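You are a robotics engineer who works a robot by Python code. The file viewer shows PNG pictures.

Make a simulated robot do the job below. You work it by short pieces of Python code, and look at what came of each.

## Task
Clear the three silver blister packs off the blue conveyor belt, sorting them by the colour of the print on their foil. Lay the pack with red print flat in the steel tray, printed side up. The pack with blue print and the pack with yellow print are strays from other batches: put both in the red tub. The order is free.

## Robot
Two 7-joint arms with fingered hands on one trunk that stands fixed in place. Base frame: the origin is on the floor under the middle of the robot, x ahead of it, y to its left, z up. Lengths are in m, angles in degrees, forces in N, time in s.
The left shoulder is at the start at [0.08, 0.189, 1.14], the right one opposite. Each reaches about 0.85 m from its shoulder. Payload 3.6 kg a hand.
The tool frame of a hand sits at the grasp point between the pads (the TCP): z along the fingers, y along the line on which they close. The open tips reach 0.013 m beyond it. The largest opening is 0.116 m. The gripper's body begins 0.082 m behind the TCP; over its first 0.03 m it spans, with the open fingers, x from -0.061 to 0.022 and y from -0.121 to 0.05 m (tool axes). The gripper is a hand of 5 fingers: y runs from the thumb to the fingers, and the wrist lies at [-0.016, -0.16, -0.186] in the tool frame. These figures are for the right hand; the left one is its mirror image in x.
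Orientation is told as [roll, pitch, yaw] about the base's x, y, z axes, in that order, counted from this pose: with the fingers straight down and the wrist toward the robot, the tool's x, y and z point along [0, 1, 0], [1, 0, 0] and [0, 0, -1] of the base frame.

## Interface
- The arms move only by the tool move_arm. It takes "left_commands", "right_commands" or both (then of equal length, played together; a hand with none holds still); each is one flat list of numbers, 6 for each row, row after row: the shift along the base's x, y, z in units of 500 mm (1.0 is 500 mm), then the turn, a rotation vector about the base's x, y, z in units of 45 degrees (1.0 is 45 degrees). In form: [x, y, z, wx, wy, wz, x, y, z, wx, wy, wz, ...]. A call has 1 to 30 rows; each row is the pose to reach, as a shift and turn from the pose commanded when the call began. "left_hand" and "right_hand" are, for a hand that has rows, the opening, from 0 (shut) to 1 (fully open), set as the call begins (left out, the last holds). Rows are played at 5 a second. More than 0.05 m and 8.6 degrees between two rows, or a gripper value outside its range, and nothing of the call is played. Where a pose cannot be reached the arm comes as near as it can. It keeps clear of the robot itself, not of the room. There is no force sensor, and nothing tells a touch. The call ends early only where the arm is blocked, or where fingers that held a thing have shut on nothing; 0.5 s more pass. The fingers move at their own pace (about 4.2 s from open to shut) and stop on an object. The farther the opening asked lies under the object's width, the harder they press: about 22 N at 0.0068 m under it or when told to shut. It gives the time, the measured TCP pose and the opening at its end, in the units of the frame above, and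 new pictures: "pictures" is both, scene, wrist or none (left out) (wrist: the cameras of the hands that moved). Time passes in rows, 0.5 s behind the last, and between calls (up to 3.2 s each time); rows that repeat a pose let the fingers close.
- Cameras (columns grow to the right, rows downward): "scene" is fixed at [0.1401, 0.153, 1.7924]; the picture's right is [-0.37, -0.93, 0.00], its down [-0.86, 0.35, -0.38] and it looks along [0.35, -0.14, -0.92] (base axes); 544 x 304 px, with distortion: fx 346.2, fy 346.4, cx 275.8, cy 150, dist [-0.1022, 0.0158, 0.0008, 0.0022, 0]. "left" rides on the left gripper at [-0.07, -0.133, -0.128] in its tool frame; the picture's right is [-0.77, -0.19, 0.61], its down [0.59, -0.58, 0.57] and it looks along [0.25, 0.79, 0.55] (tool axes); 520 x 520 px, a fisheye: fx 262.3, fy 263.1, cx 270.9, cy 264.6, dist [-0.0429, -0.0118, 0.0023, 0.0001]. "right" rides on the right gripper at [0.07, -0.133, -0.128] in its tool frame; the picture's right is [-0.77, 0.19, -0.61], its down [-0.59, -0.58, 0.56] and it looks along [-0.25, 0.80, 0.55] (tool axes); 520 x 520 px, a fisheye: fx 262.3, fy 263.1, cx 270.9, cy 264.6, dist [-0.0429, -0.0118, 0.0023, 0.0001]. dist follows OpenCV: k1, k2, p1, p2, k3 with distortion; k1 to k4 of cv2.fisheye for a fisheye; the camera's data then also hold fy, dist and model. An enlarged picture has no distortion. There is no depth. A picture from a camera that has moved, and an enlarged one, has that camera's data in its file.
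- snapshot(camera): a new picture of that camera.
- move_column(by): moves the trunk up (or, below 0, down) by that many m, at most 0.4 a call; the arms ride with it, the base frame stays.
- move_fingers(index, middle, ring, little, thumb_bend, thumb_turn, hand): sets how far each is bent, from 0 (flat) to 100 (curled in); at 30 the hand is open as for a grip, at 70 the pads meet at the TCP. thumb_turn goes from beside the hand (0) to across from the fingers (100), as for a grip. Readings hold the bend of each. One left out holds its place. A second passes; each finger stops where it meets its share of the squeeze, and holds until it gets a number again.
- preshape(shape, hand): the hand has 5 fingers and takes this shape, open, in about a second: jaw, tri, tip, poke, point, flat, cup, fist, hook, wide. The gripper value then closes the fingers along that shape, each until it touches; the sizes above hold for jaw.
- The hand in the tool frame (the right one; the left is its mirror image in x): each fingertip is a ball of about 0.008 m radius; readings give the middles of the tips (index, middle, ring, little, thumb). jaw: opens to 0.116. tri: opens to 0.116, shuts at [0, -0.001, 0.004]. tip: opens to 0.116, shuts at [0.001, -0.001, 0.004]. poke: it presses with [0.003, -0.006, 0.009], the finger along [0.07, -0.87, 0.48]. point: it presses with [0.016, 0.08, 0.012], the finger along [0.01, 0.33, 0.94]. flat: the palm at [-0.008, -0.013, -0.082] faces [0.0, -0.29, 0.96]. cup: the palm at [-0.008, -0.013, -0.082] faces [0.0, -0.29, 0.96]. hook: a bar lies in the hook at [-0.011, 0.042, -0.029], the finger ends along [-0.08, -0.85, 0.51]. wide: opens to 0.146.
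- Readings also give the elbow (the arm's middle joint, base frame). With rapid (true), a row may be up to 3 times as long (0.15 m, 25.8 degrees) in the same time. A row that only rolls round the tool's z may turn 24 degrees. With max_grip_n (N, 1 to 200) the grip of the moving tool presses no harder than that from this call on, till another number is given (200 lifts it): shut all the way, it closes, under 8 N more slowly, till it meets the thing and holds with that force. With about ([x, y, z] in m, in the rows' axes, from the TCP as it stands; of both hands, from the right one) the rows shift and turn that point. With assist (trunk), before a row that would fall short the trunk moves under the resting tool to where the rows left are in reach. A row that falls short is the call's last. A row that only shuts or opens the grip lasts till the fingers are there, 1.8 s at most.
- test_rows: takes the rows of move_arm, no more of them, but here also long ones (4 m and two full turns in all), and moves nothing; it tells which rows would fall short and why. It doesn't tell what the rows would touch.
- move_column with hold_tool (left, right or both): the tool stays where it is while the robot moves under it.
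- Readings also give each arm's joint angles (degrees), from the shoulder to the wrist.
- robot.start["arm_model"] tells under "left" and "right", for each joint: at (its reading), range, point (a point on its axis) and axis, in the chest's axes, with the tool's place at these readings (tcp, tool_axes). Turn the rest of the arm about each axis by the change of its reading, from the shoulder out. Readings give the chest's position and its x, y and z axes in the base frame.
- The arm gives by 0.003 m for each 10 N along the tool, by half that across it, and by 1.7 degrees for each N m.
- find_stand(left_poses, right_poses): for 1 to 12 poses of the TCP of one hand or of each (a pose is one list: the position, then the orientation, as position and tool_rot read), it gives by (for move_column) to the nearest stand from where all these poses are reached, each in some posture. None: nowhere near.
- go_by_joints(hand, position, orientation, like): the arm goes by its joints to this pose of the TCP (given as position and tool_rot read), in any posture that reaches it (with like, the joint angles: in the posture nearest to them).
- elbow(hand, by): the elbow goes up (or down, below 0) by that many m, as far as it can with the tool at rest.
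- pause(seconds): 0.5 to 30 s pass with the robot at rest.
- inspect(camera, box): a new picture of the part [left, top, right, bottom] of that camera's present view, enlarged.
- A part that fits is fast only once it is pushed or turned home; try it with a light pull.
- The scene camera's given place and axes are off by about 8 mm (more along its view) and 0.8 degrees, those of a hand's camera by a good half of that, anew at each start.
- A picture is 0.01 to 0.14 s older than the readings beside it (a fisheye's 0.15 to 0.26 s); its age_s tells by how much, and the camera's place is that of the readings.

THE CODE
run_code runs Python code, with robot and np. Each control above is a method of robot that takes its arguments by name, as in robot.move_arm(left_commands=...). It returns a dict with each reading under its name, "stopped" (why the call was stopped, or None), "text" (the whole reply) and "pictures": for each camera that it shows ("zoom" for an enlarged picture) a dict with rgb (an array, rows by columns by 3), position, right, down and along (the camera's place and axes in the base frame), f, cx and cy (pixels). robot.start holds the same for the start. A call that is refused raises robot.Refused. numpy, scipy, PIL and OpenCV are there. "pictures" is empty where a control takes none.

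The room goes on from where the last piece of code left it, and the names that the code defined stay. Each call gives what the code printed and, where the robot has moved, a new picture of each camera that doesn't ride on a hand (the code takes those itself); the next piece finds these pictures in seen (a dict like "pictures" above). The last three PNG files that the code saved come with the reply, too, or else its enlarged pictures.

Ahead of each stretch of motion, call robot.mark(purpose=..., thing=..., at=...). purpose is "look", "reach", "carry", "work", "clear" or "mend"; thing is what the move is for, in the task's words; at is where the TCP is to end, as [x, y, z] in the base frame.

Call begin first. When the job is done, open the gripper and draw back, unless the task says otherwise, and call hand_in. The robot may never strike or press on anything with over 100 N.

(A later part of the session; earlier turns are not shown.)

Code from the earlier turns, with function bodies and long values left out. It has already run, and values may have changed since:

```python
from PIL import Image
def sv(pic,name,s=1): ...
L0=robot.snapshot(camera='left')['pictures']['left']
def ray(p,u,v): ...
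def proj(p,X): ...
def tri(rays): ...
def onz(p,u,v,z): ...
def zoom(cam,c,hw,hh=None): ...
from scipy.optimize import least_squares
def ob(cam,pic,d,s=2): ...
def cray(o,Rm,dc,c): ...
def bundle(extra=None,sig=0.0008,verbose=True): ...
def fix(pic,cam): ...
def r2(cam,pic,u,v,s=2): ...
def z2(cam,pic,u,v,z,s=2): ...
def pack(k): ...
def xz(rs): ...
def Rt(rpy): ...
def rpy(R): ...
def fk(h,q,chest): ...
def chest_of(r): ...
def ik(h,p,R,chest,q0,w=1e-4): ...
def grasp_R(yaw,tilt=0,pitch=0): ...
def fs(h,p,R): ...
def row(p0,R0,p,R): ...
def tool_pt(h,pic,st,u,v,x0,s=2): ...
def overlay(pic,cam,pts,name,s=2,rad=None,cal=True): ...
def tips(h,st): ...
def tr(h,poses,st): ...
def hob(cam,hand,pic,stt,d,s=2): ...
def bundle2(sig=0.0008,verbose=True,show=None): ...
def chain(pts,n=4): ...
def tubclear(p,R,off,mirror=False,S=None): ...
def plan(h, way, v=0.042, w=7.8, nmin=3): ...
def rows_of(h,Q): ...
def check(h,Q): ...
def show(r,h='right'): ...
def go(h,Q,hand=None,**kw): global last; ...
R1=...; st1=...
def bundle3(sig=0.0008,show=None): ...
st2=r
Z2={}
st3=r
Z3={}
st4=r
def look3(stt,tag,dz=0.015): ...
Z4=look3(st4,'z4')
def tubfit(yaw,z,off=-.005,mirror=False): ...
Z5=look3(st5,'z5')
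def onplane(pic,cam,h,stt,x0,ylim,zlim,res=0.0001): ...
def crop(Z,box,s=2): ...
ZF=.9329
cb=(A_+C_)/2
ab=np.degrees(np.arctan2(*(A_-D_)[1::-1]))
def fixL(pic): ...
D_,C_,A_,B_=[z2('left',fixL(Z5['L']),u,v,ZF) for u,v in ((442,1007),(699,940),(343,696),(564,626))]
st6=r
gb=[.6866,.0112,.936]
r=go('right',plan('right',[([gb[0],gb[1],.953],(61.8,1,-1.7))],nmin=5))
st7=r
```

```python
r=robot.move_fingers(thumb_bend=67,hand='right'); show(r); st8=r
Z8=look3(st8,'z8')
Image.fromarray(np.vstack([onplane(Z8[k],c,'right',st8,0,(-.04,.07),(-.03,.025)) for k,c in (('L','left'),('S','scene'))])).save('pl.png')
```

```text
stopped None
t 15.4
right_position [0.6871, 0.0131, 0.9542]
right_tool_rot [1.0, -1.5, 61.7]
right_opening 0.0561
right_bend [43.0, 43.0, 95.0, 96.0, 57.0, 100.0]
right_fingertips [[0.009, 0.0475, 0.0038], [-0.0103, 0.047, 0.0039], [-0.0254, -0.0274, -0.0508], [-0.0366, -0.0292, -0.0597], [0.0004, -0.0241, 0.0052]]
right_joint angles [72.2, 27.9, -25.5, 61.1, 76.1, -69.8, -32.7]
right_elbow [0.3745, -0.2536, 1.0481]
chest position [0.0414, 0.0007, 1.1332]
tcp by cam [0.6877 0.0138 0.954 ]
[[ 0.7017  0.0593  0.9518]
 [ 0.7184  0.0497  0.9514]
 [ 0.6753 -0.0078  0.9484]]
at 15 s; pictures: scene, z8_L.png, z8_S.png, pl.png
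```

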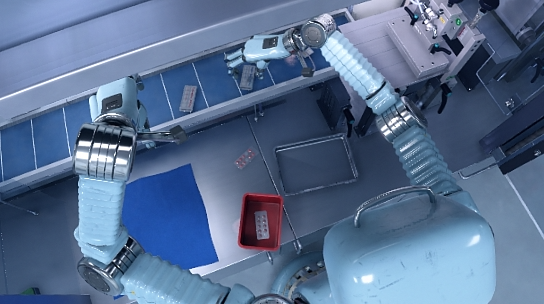

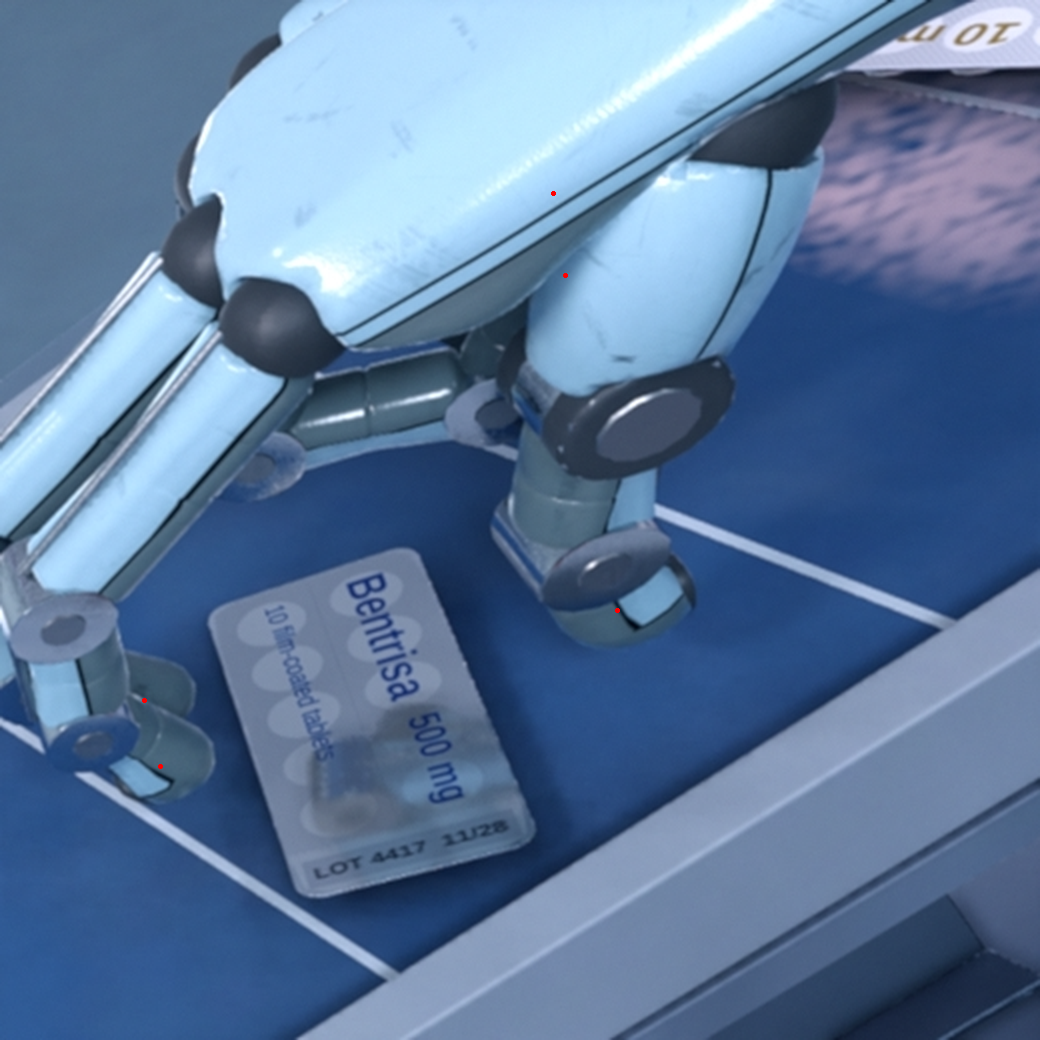

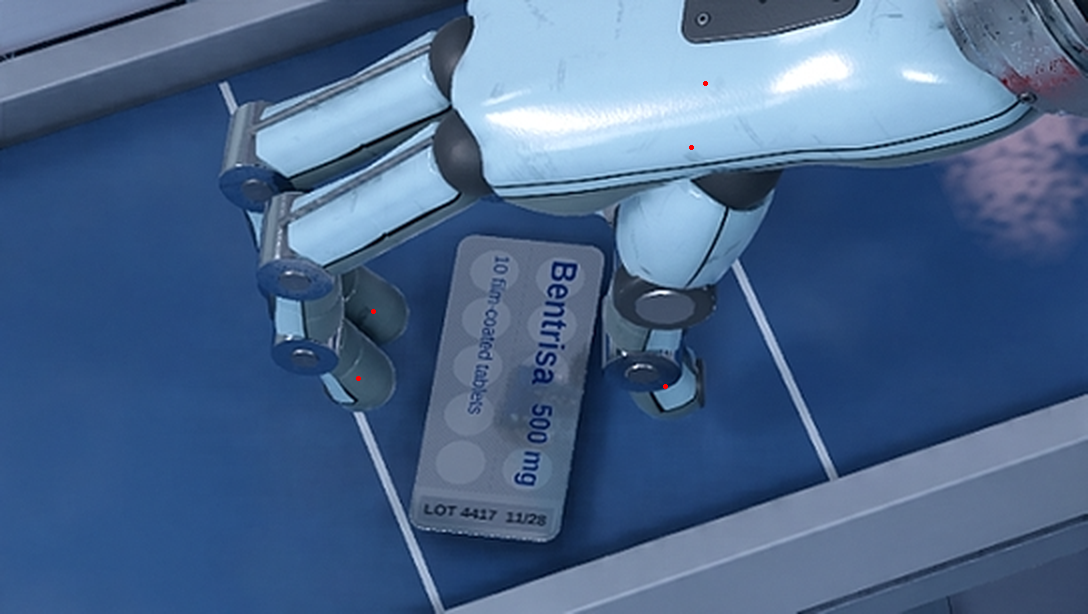

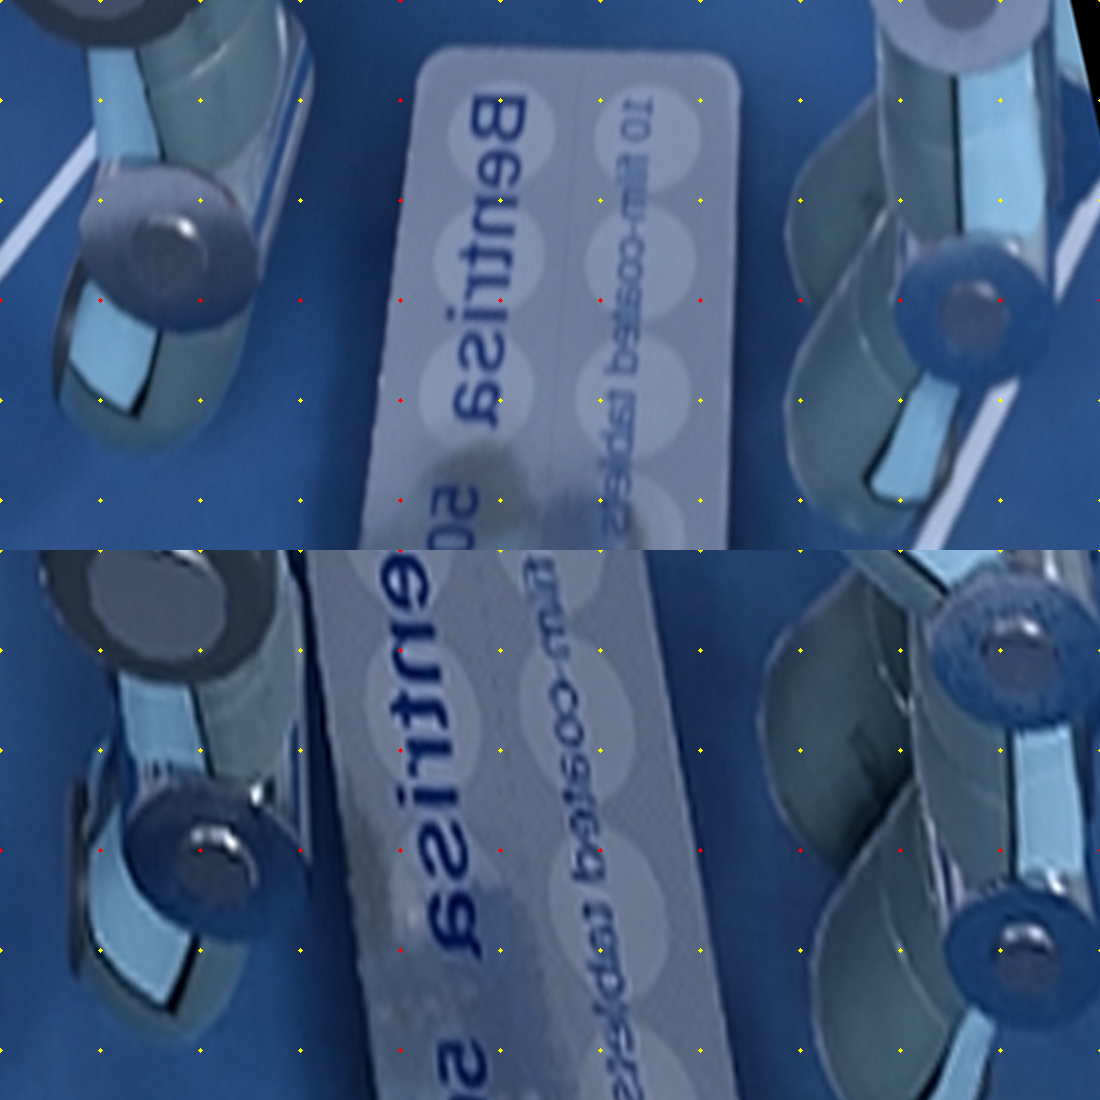

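```python
r=robot.move_fingers(thumb_bend=68,hand='right'); show(r); st8=r
print(r['text'][-400:])
```

```text
stopped None
t 16.3
right_position [0.6871, 0.0131, 0.9542]
right_tool_rot [1.0, -1.5, 61.7]
right_opening 0.0561
right_bend [43.0, 43.0, 95.0, 96.0, 57.0, 100.0]
right_fingertips [[0.009, 0.0475, 0.0038], [-0.0103, 0.047, 0.0039], [-0.0254, -0.0274, -0.0508], [-0.0366, -0.0292, -0.0597], [0.0004, -0.0241, 0.0052]]
right_joint angles [72.2, 27.9, -25.5, 61.1, 76.1, -69.8, -32.7]
right_elbow [0.3745, -0.2536, 1.0481]
chest position [0.0414, 0.0007, 1.1332]
475, 0.0038], [-0.0103, 0.047, 0.0039], [-0.0254, -0.0274, -0.0508], [-0.0366, -0.0292, -0.0597], [0.0004, -0.0241, 0.0052]]
right_joint angles: [72.2, 27.9, -25.5, 61.1, 76.1, -69.8, -32.7]
right_elbow: [0.3745, -0.2536, 1.0481]
trunk travel left (down, up): [-0.326, 0.436]
chest position: [0.0414, 0.0007, 1.1332]
chest axes: [[0.9906, 0.0, -0.1366], [0.0, 1.0, -0.0002], [0.1366, 0.0002, 0.9906]]
at 16 s; pictures: scene
```

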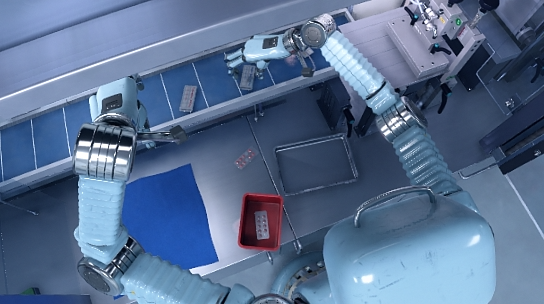

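```python
r=robot.move_fingers(index=44,middle=44,ring=100,little=100,thumb_bend=67,thumb_turn=100,hand='right'); show(r); st8=r
```

```text
stopped None
t 17.6
right_position [0.6871, 0.013, 0.9542]
right_tool_rot [1.0, -1.5, 61.7]
right_opening 0.0557
right_bend [44.0, 44.0, 97.0, 99.0, 56.0, 100.0]
right_fingertips [[0.0083, 0.046, 0.0042], [-0.0103, 0.0462, 0.0042], [-0.0265, -0.0276, -0.056], [-0.0371, -0.0303, -0.0638], [-0.002, -0.024, 0.0055]]
right_joint angles [72.2, 27.9, -25.5, 61.1, 76.1, -69.8, -32.7]
right_elbow [0.3745, -0.2536, 1.0481]
chest position [0.0414, 0.0007, 1.1332]
at 18 s; pictures: scene
```

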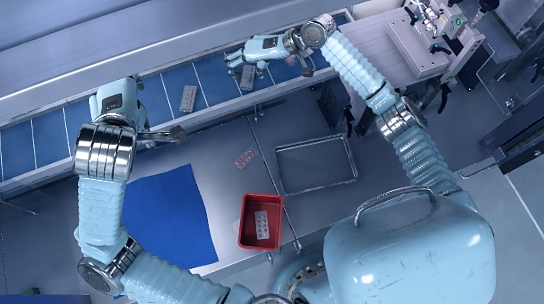

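```python
yaw=61.8; R=grasp_R(yaw); cb=np.array([.6993,.0246,0])
OFF=np.array([.0007,.0018,.0010])  # measured minus commanded
g=cb+R[:,0]*.004+R[:,1]*.0005-OFF; print(g)
robot.mark(purpose='mend',thing='blister pack with blue print',at=[float(g[0]),float(g[1]),.938])
A=(yaw,1,-.3)
r=go('right',plan('right',[([g[0],g[1],.949],A),([g[0],g[1],.938],A)],nmin=6),hand=.40)
print(r['right_shape']); st9=r
Z9=look3(st9,'z9')
```

```text
[ 0.6953  0.0251 -0.001 ]
stopped None
t 19.3
right_position [0.6982, 0.0259, 0.9397]
right_tool_rot [0.9, -0.5, 61.9]
right_opening 0.0465
right_bend [54.0, 54.0, 95.0, 96.0, 54.0, 100.0]
right_fingertips [[0.01, 0.0309, 0.0044], [-0.0077, 0.0309, 0.0036], [-0.0251, -0.0263, -0.0509], [-0.0362, -0.0279, -0.0614], [0.0, -0.0319, 0.0049]]
right_joint angles [74.4, 24.8, -26.6, 54.4, 75.3, -68.3, -35.4]
right_elbow [0.3789, -0.2315, 1.0549]
chest position [0.0414, 0.0007, 1.1332]
["right joints allow a turn about the tool's z of: [110.0, -10.0]"]
tri
tcp by cam [0.698  0.0268 0.9395]
[[ 0.7039  0.0579  0.9357]
 [ 0.7195  0.0496  0.9362]
 [ 0.6831 -0.0022  0.9345]]
at 19 s; pictures: scene, z9_R.png, z9_L.png, z9_S.png
```

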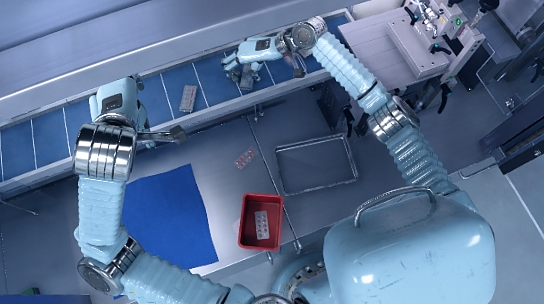

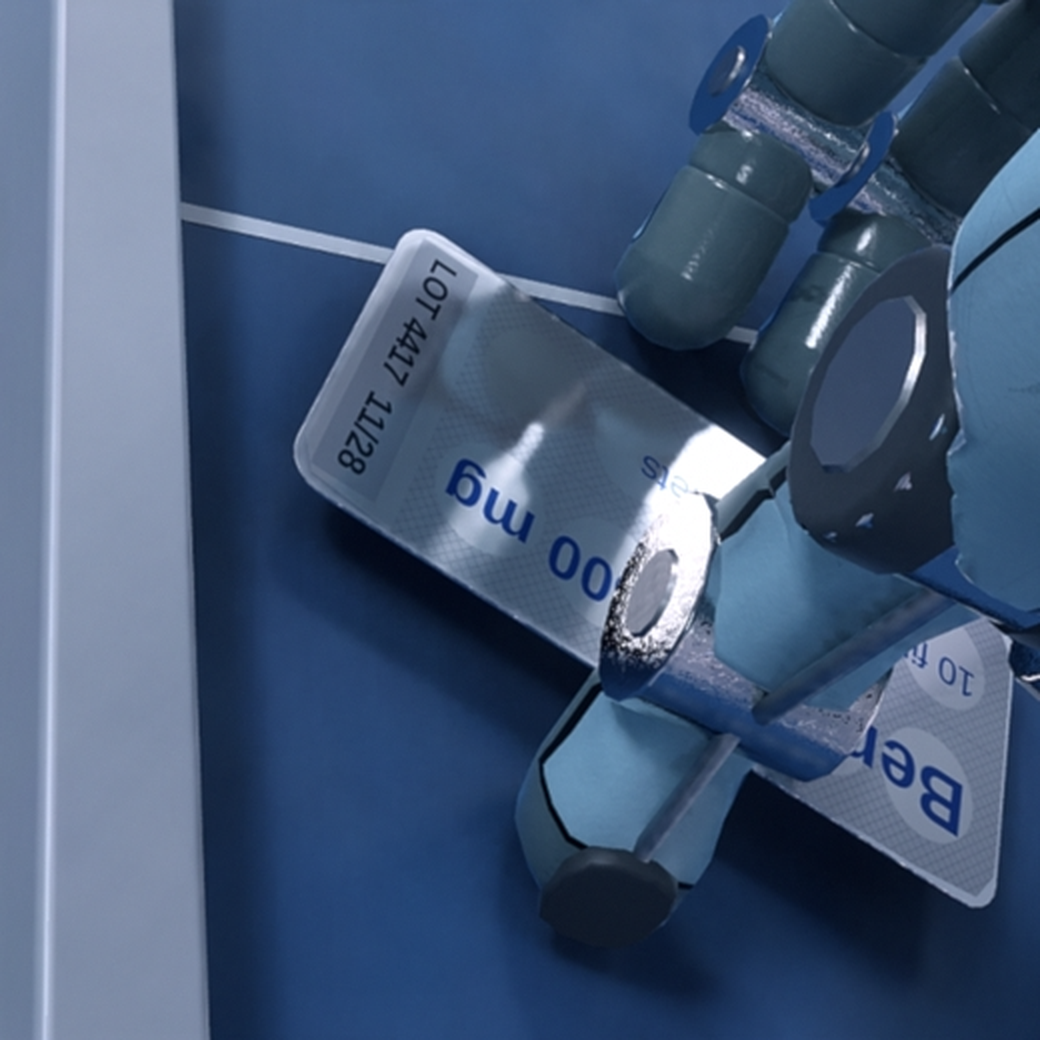

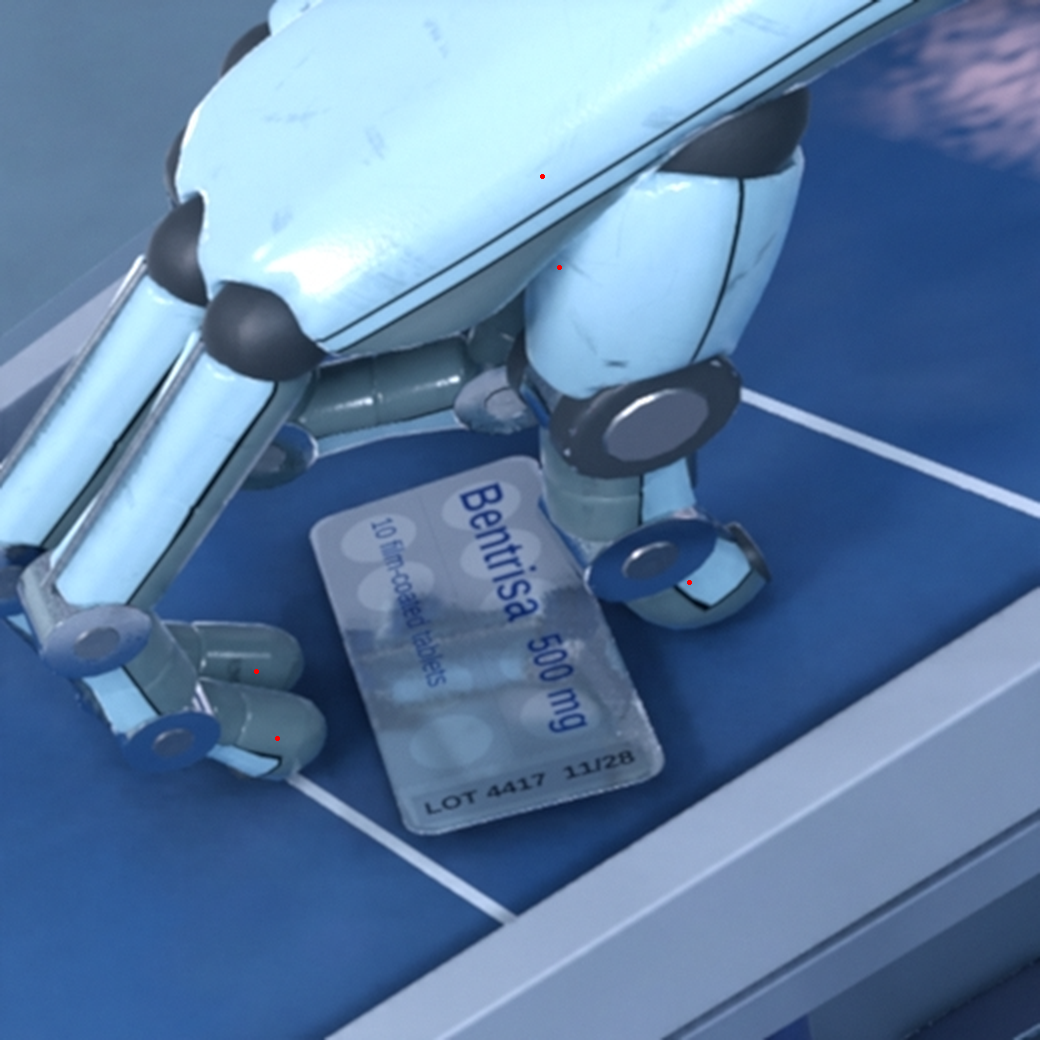

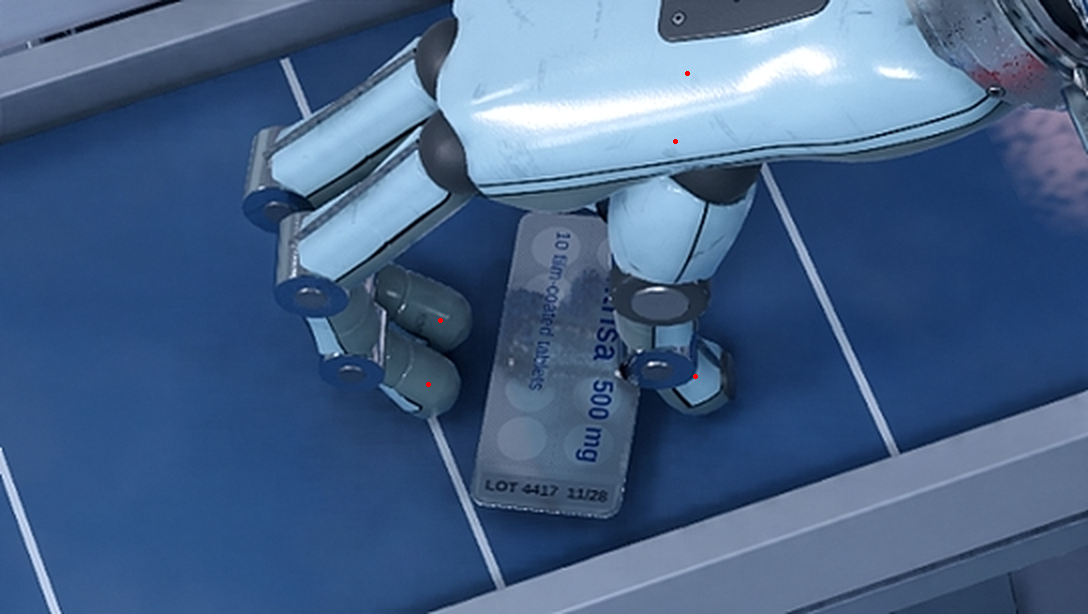

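```python
Q=np.array([np.r_[g[0],g[1],z,A] for z in (.9375,.937,.936,.935,.934,.934)])
r=go('right',Q,hand=.262,max_grip_n=6); st10=r
Z10=look3(st10,'z10')
```

```text
stopped None
t 21.4
right_position [0.6985, 0.0257, 0.9391]
right_tool_rot [0.8, -0.8, 61.7]
right_opening 0.0316
right_bend [59.0, 59.0, 100.0, 100.0, 60.0, 100.0]
right_fingertips [[0.0095, 0.0243, 0.0037], [-0.0093, 0.0239, 0.0034], [-0.0255, -0.0262, -0.0625], [-0.0368, -0.0289, -0.0685], [-0.0003, -0.0239, 0.0038]]
right_joint angles [74.0, 24.9, -26.5, 54.9, 75.3, -68.1, -35.5]
right_elbow [0.3802, -0.2342, 1.0488]
chest position [0.041, 0.0008, 1.1333]
["right joints allow a turn about the tool's z of: [110.0, -10.0]"]
tcp by cam [0.6981 0.0257 0.9407]
[[0.7016 0.0517 0.9359]
 [0.718  0.0424 0.9359]
 [0.6874 0.0046 0.935 ]]
at 21 s; pictures: scene, z10_R.png, z10_L.png, z10_S.png
```

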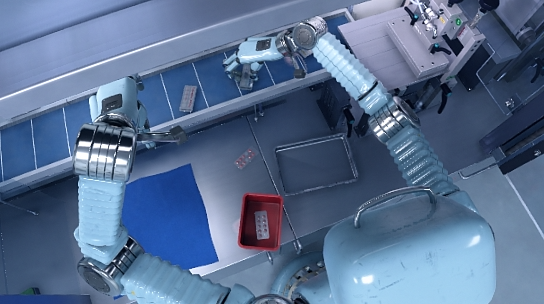

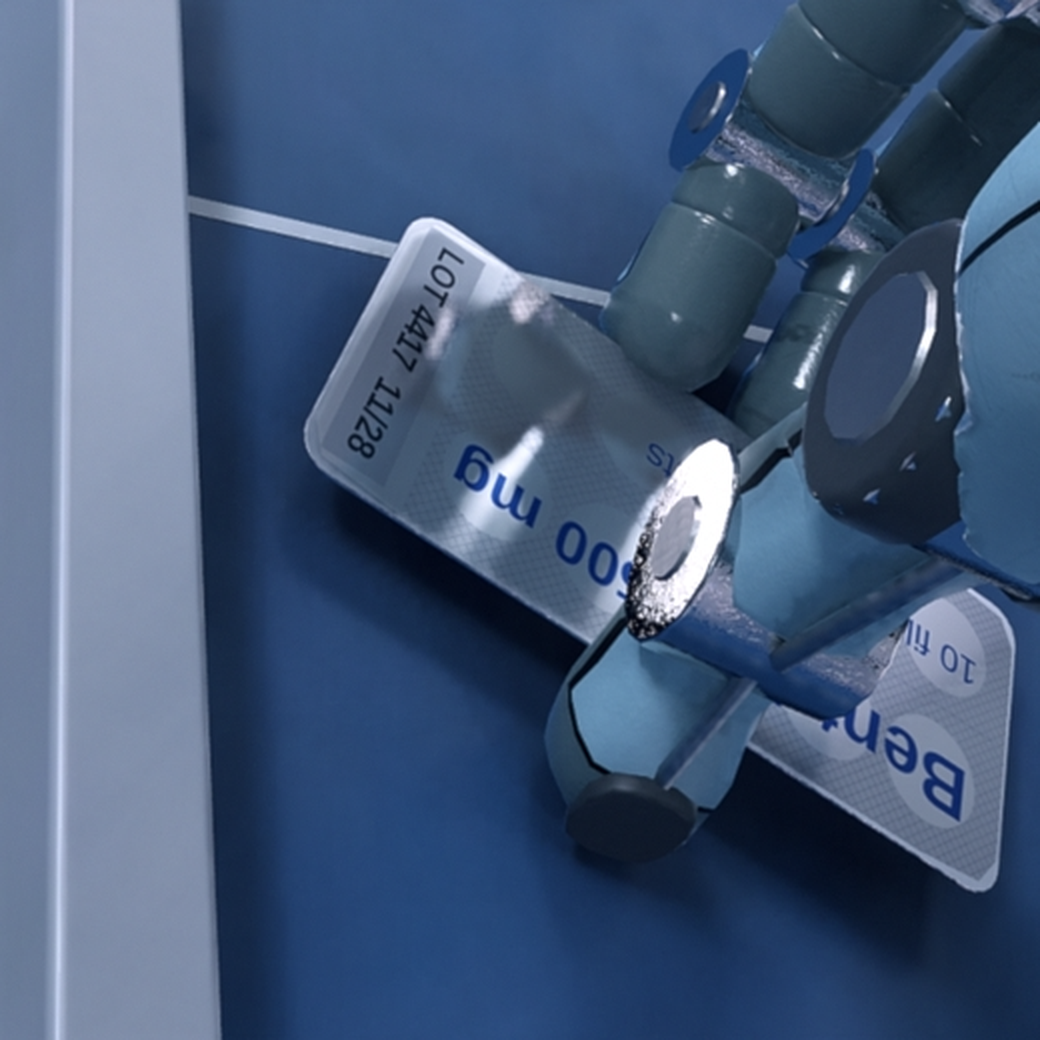

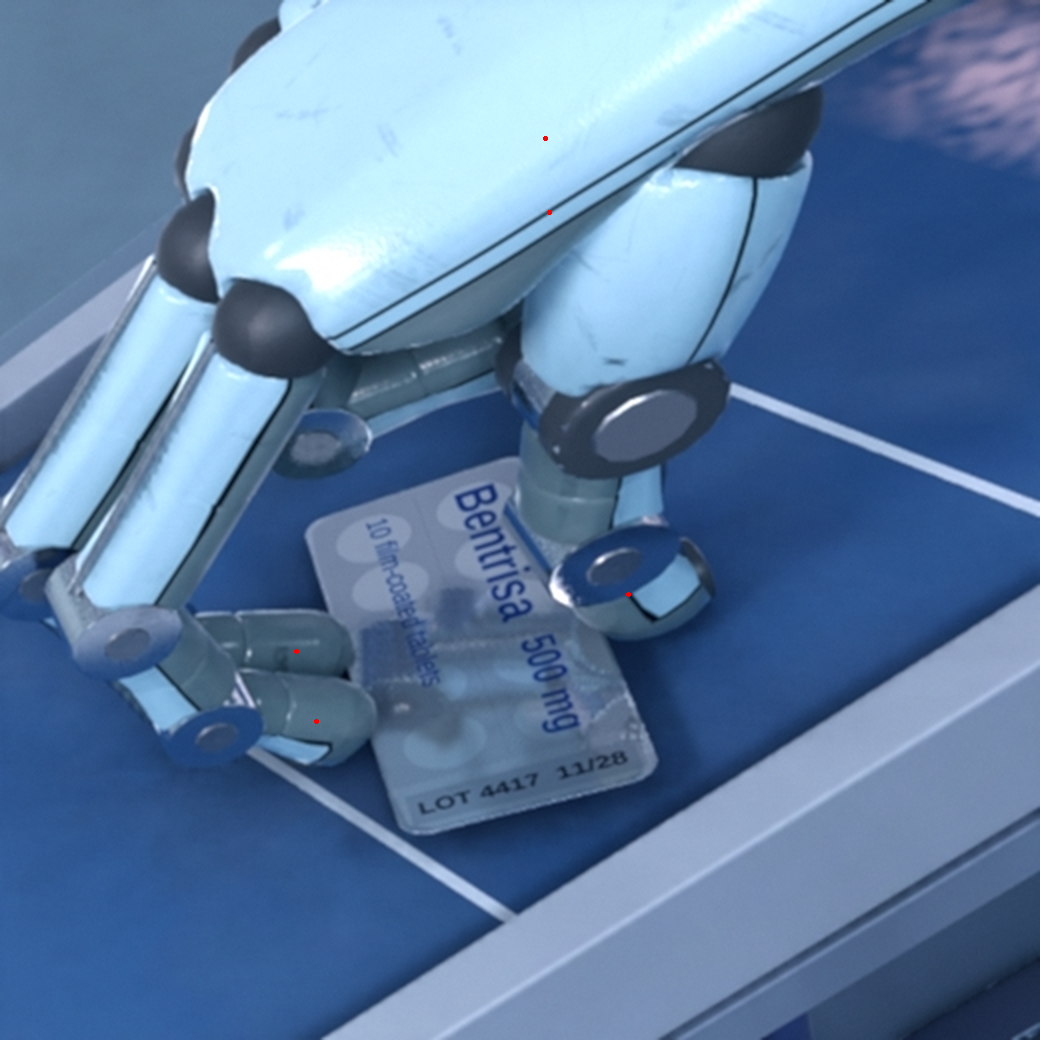

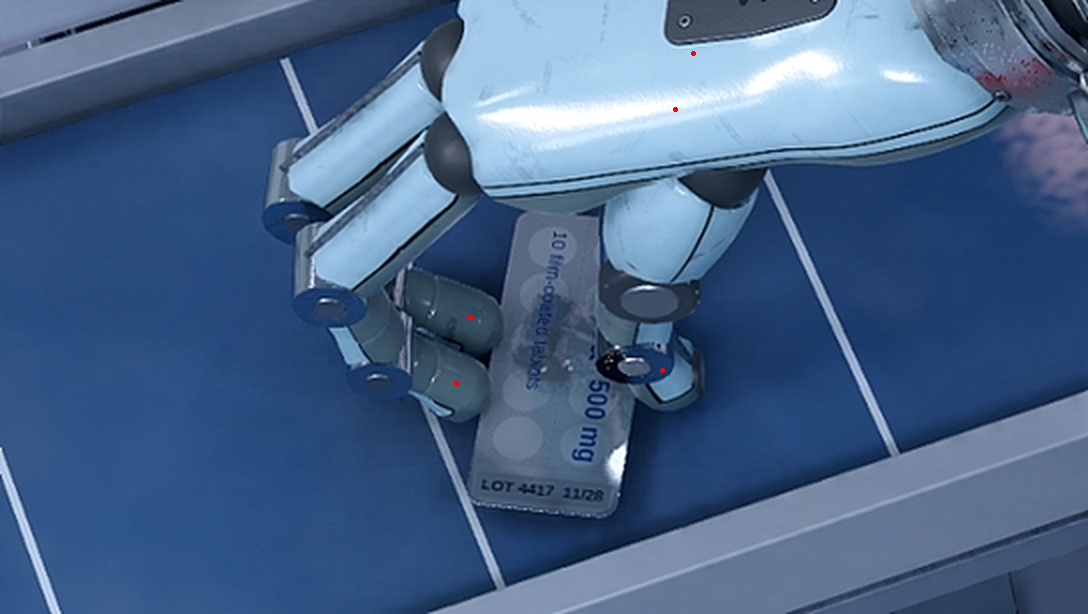

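```python
robot.mark(purpose='carry',thing='blister pack with blue print',at=[.32,.14,.755])
Q=np.array([np.r_[g[0],g[1],z,A] for z in (.938,.944,.950)])
r=go('right',Q); st11=r
Z11=look3(st11,'z11')
```

```text
stopped None
t 22.6
right_position [0.6956, 0.0251, 0.9509]
right_tool_rot [1.0, -0.2, 61.8]
right_opening 0.029
right_bend [60.0, 59.0, 96.0, 97.0, 60.0, 100.0]
right_fingertips [[0.0087, 0.0216, 0.0048], [-0.009, 0.0231, 0.0038], [-0.0267, -0.0275, -0.0546], [-0.0369, -0.0288, -0.0639], [0.0005, -0.0223, 0.0039]]
right_joint angles [75.0, 25.5, -26.4, 55.9, 75.1, -69.6, -33.9]
right_elbow [0.3764, -0.2353, 1.0542]
chest position [0.0415, 0.0007, 1.1332]
["right joints allow a turn about the tool's z of: [110.0, -10.0]"]
tcp by cam [0.6948 0.0264 0.9509]
[[0.6981 0.0483 0.9463]
 [0.7144 0.0412 0.947 ]
 [0.6846 0.0057 0.9469]]
at 23 s; pictures: scene, z11_R.png, z11_L.png, z11_S.png
```

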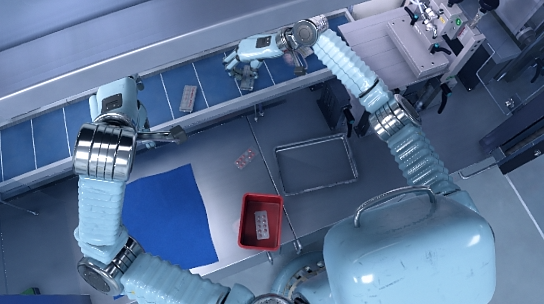

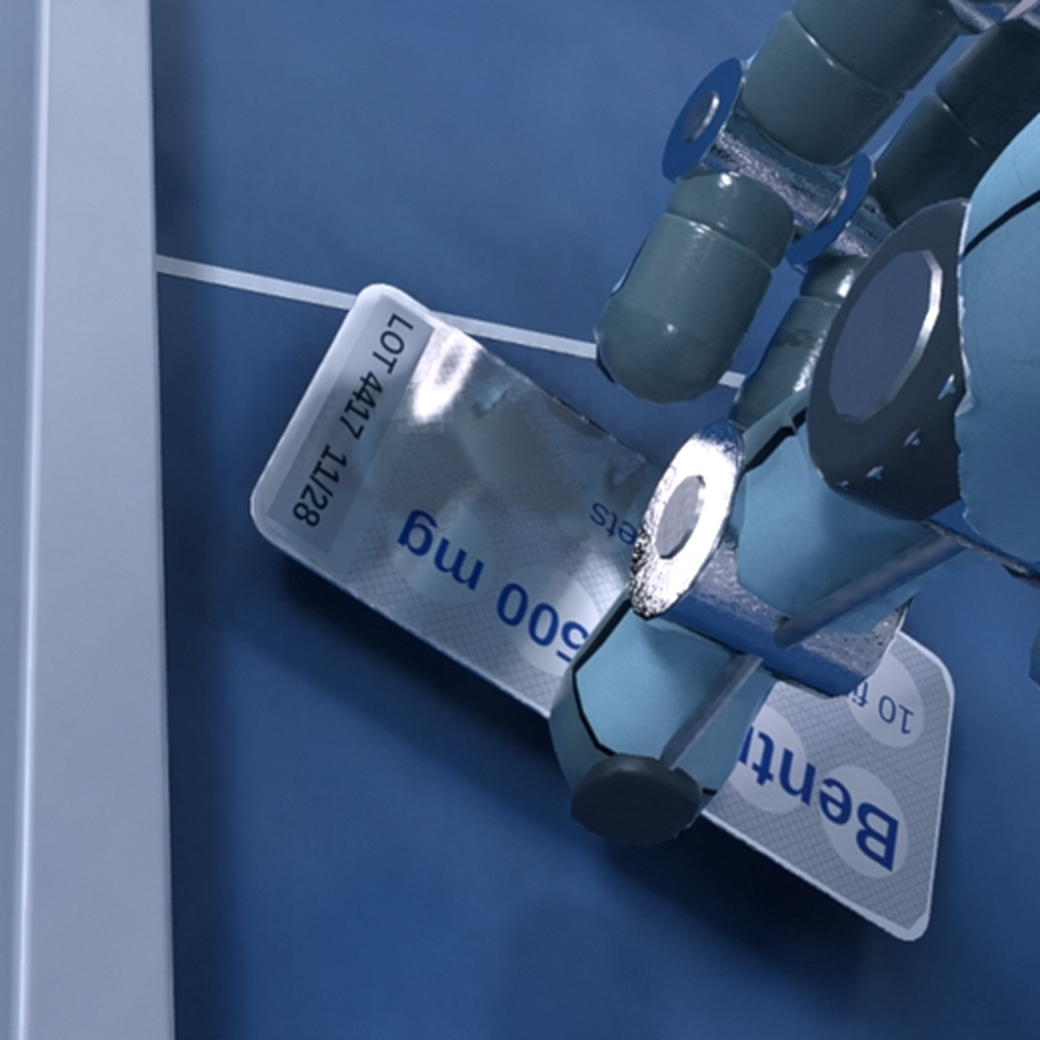

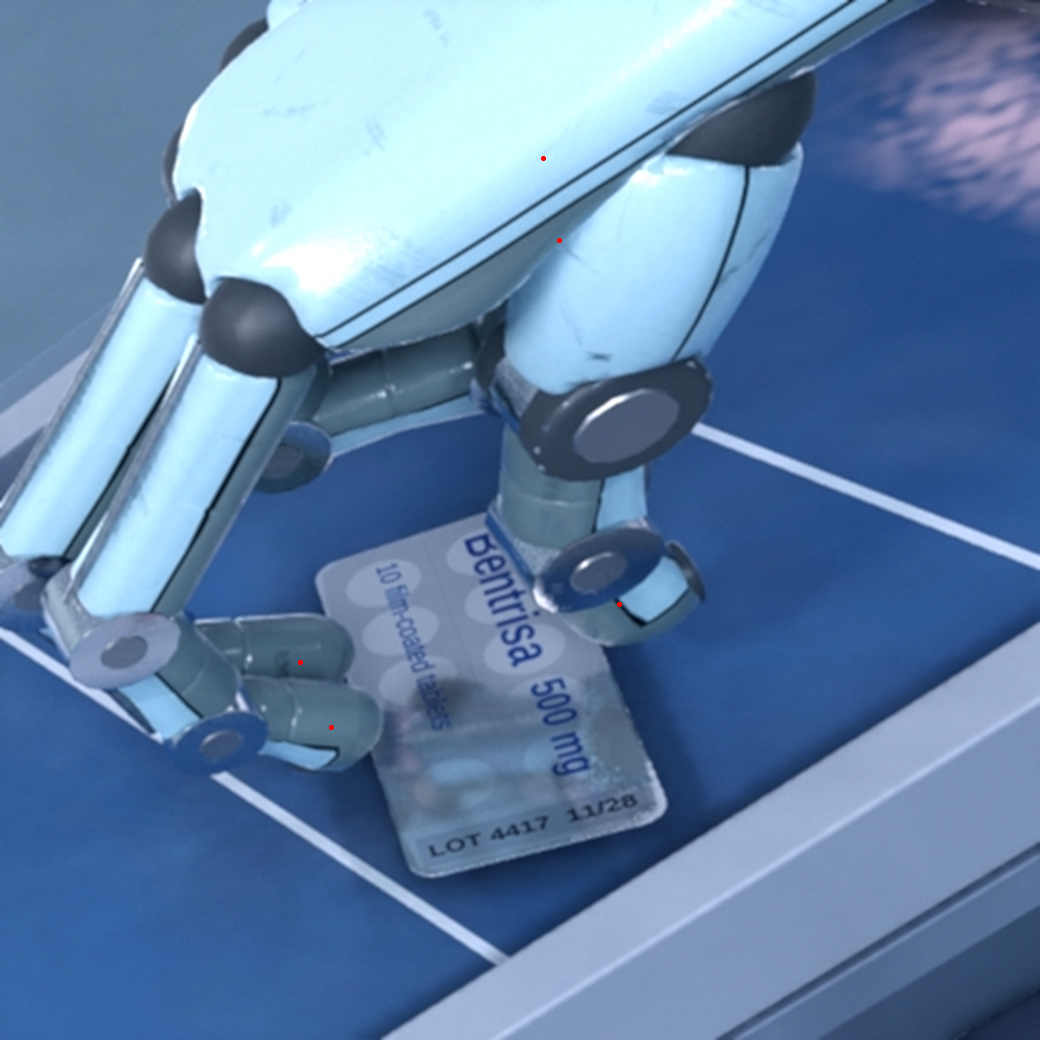

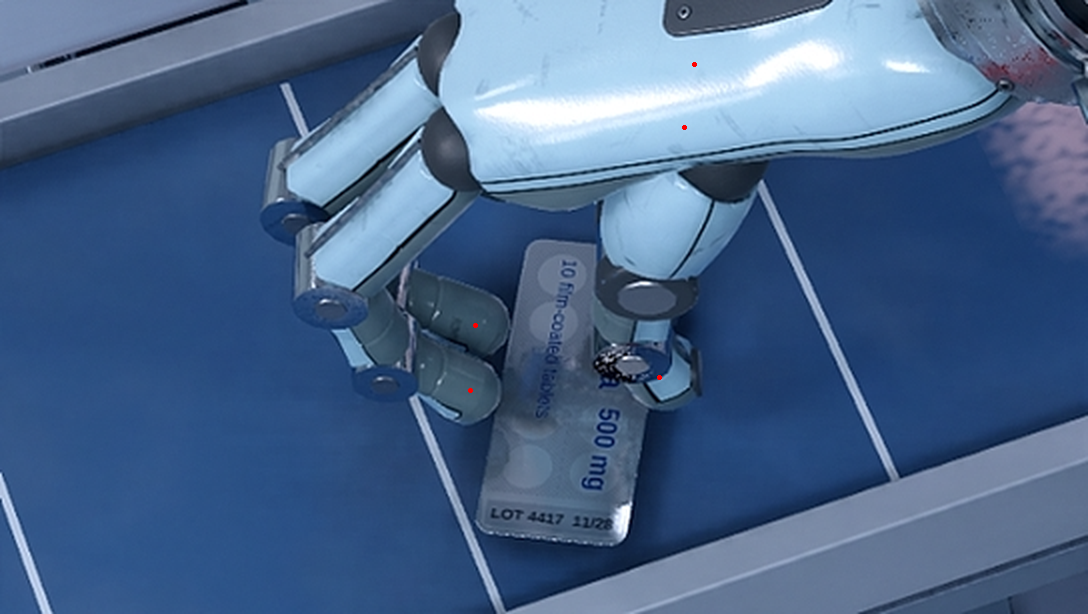

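```python
from scipy.ndimage import map_coordinates, gaussian_filter
CT=np.array([.0695,-.1335,-.1283])
def fitpack(pic,cam,x0,segs,dims=(.084,.036),zfix=None,dbg=None):
    q=fix(pic,cam); im=pic['rgb'].astype(float); f=gaussian_filter(im[...,0],.6)
    x=np.array(x0,float)
    def W(x,ab):
        c,s=np.cos(x[3]),np.sin(x[3]); ab=np.atleast_2d(ab)
        return np.stack([x[0]+c*ab[:,0]-s*ab[:,1],x[1]+s*ab[:,0]+c*ab[:,1],np.full(len(ab),x[2])],1)
    for rng in (.003,.0012,.0008):
        E=[]
        for side,(t0,t1) in segs:
            n={'far':(1,0),'near':(-1,0),'L':(0,1),'R':(0,-1)}[side]; n=np.array(n,float); t=abs(n[::-1])
            for tt in np.linspace(t0,t1,14):
                ds=np.linspace(-rng,rng,61); uv=proj(q,W(x,n*np.array(dims)/2+t*tt+ds[:,None]*n))
                v=map_coordinates(f,uv[:,::-1].T,order=3,mode='nearest'); gr=-np.gradient(v); k=gr.argmax()
                E.append((n,ray(q,*uv[k]),uv[k]))
        def res(y):
            if zfix is not None: y=np.r_[y[:2],zfix,y[3]]
            c,s=np.cos(y[3]),np.sin(y[3]); r=[]
            for n,(o,d),_ in E:
                X=o+d*(y[2]-o[2])/d[2]-y[:3]; ab=np.array([c*X[0]+s*X[1],-s*X[0]+c*X[1]]); r.append(ab@n-abs(n)@np.array(dims)/2)
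            return np.array(r)*1000
        s=least_squares(res,x,loss='cauchy',f_scale=.15,x_scale=[.001,.001,.001,.02]); x=s.x
        if zfix is not None: x[2]=zfix
    return x,np.median(abs(s.fun))
segs=[('near',(-.013,.013)),('far',(-.013,.012)),('R',(-.037,-.016)),('R',(.02,.037)),('L',(-.037,-.028))]
for nm,Z,s_,x0 in [(2,Z2,st2,(.70,.0275,-25)),(3,Z3,st3,(.70,.0275,-25)),(4,Z4,st4,(.7005,.028,-26.8)),(9,Z9,st9,(.6993,.0246,-28.2)),(10,Z10,st10,(.6993,.0255,-28.2)),(11,Z11,st11,(.697,.024,-28.2))]:
    x,e=fitpack(Z['R'],'right',[x0[0],x0[1],.933,np.radians(x0[2])],segs)
    pic=Z['R']; Rc=np.stack([pic['right'],pic['down'],pic['along']],1)
    if nm==2: RCT=Rt(st1['right_tool_rot']).T@np.stack([R1['right'],R1['down'],R1['along']],1)
    R=Rc@RCT.T; tcp=pic['position']-R@CT
    h=lambda p:round(float((tcp+R@np.array(p))[2]-x[2])*1000,2)
    print(nm,x[:3],np.degrees(x[3]).round(1),round(e,3),'rpy',rpy(R),s_['right_tool_rot'],'tcp',h([0,0,0]),'idx',h([.009,.024,.0046]),'mid',h([-.0093,.024,.0041]),'thumb',h([0,-.024,.0046]))
```

```text
2 [0.6992 0.0273 0.9334] -25.4 0.022 rpy [-0.2313  0.0437 64.2749] [-0.2, 0.0, 64.3] tcp 9.47 idx 4.82 mid 5.39 thumb 4.89
3 [0.6999 0.0264 0.9318] -25.4 0.033 rpy [-0.0364 -0.0999 64.3813] [-0.1, -0.1, 64.3] tcp 7.43 idx 2.87 mid 3.38 thumb 2.79
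4 [0.7004 0.0285 0.9333] -27.0 0.027 rpy [ 0.8139  1.8961 64.4087] [0.8, 1.9, 64.4] tcp 7.08 idx 1.82 mid 2.06 thumb 3.28
9 [0.6981 0.0242 0.9329] -28.1 0.031 rpy [ 0.9475 -0.4015 61.8623] [0.9, -0.5, 61.9] tcp 6.35 idx 2.07 mid 2.26 thumb 1.58
10 [0.6992 0.0247 0.934 ] -28.3 0.03 rpy [ 0.771  -0.6346 61.7495] [0.8, -0.8, 61.7] tcp 6.36 idx 2.15 mid 2.4 thumb 1.49
11 [0.6969 0.0242 0.9331] -28.4 0.026 rpy [ 0.8726 -0.1831 61.7012] [1.0, -0.2, 61.8] tcp 17.84 idx 13.46 mid 13.68 thumb 13.17
at 23 s; pictures: none, as the robot has not moved
```

```python
def crop2(pic,box,s=6,gain=1.6):
    a=np.array(Image.fromarray(pic['rgb']).crop(box).resize(((box[2]-box[0])*s,(box[3]-box[1])*s),Image.LANCZOS)).astype(float)
    return np.clip(a*gain,0,255).astype(np.uint8)
Image.fromarray(np.vstack([np.hstack([crop2(Z['R'],(265,125,385,230)) for Z in zz]) for zz in ((Z2,Z4),(Z10,Z11))])).save('c1.png')
Image.fromarray(np.vstack([crop2(Z['L'],(110,270,370,400),4,1.3) for Z in (Z2,Z4,Z10)])).save('c2.png')
Image.fromarray(np.vstack([crop2(Z['S'],(200,135,370,230),5,1.8) for Z in (Z2,Z4,Z10)])).save('c3.png')
```

```text
at 23 s; pictures: c1.png, c2.png, c3.png
```

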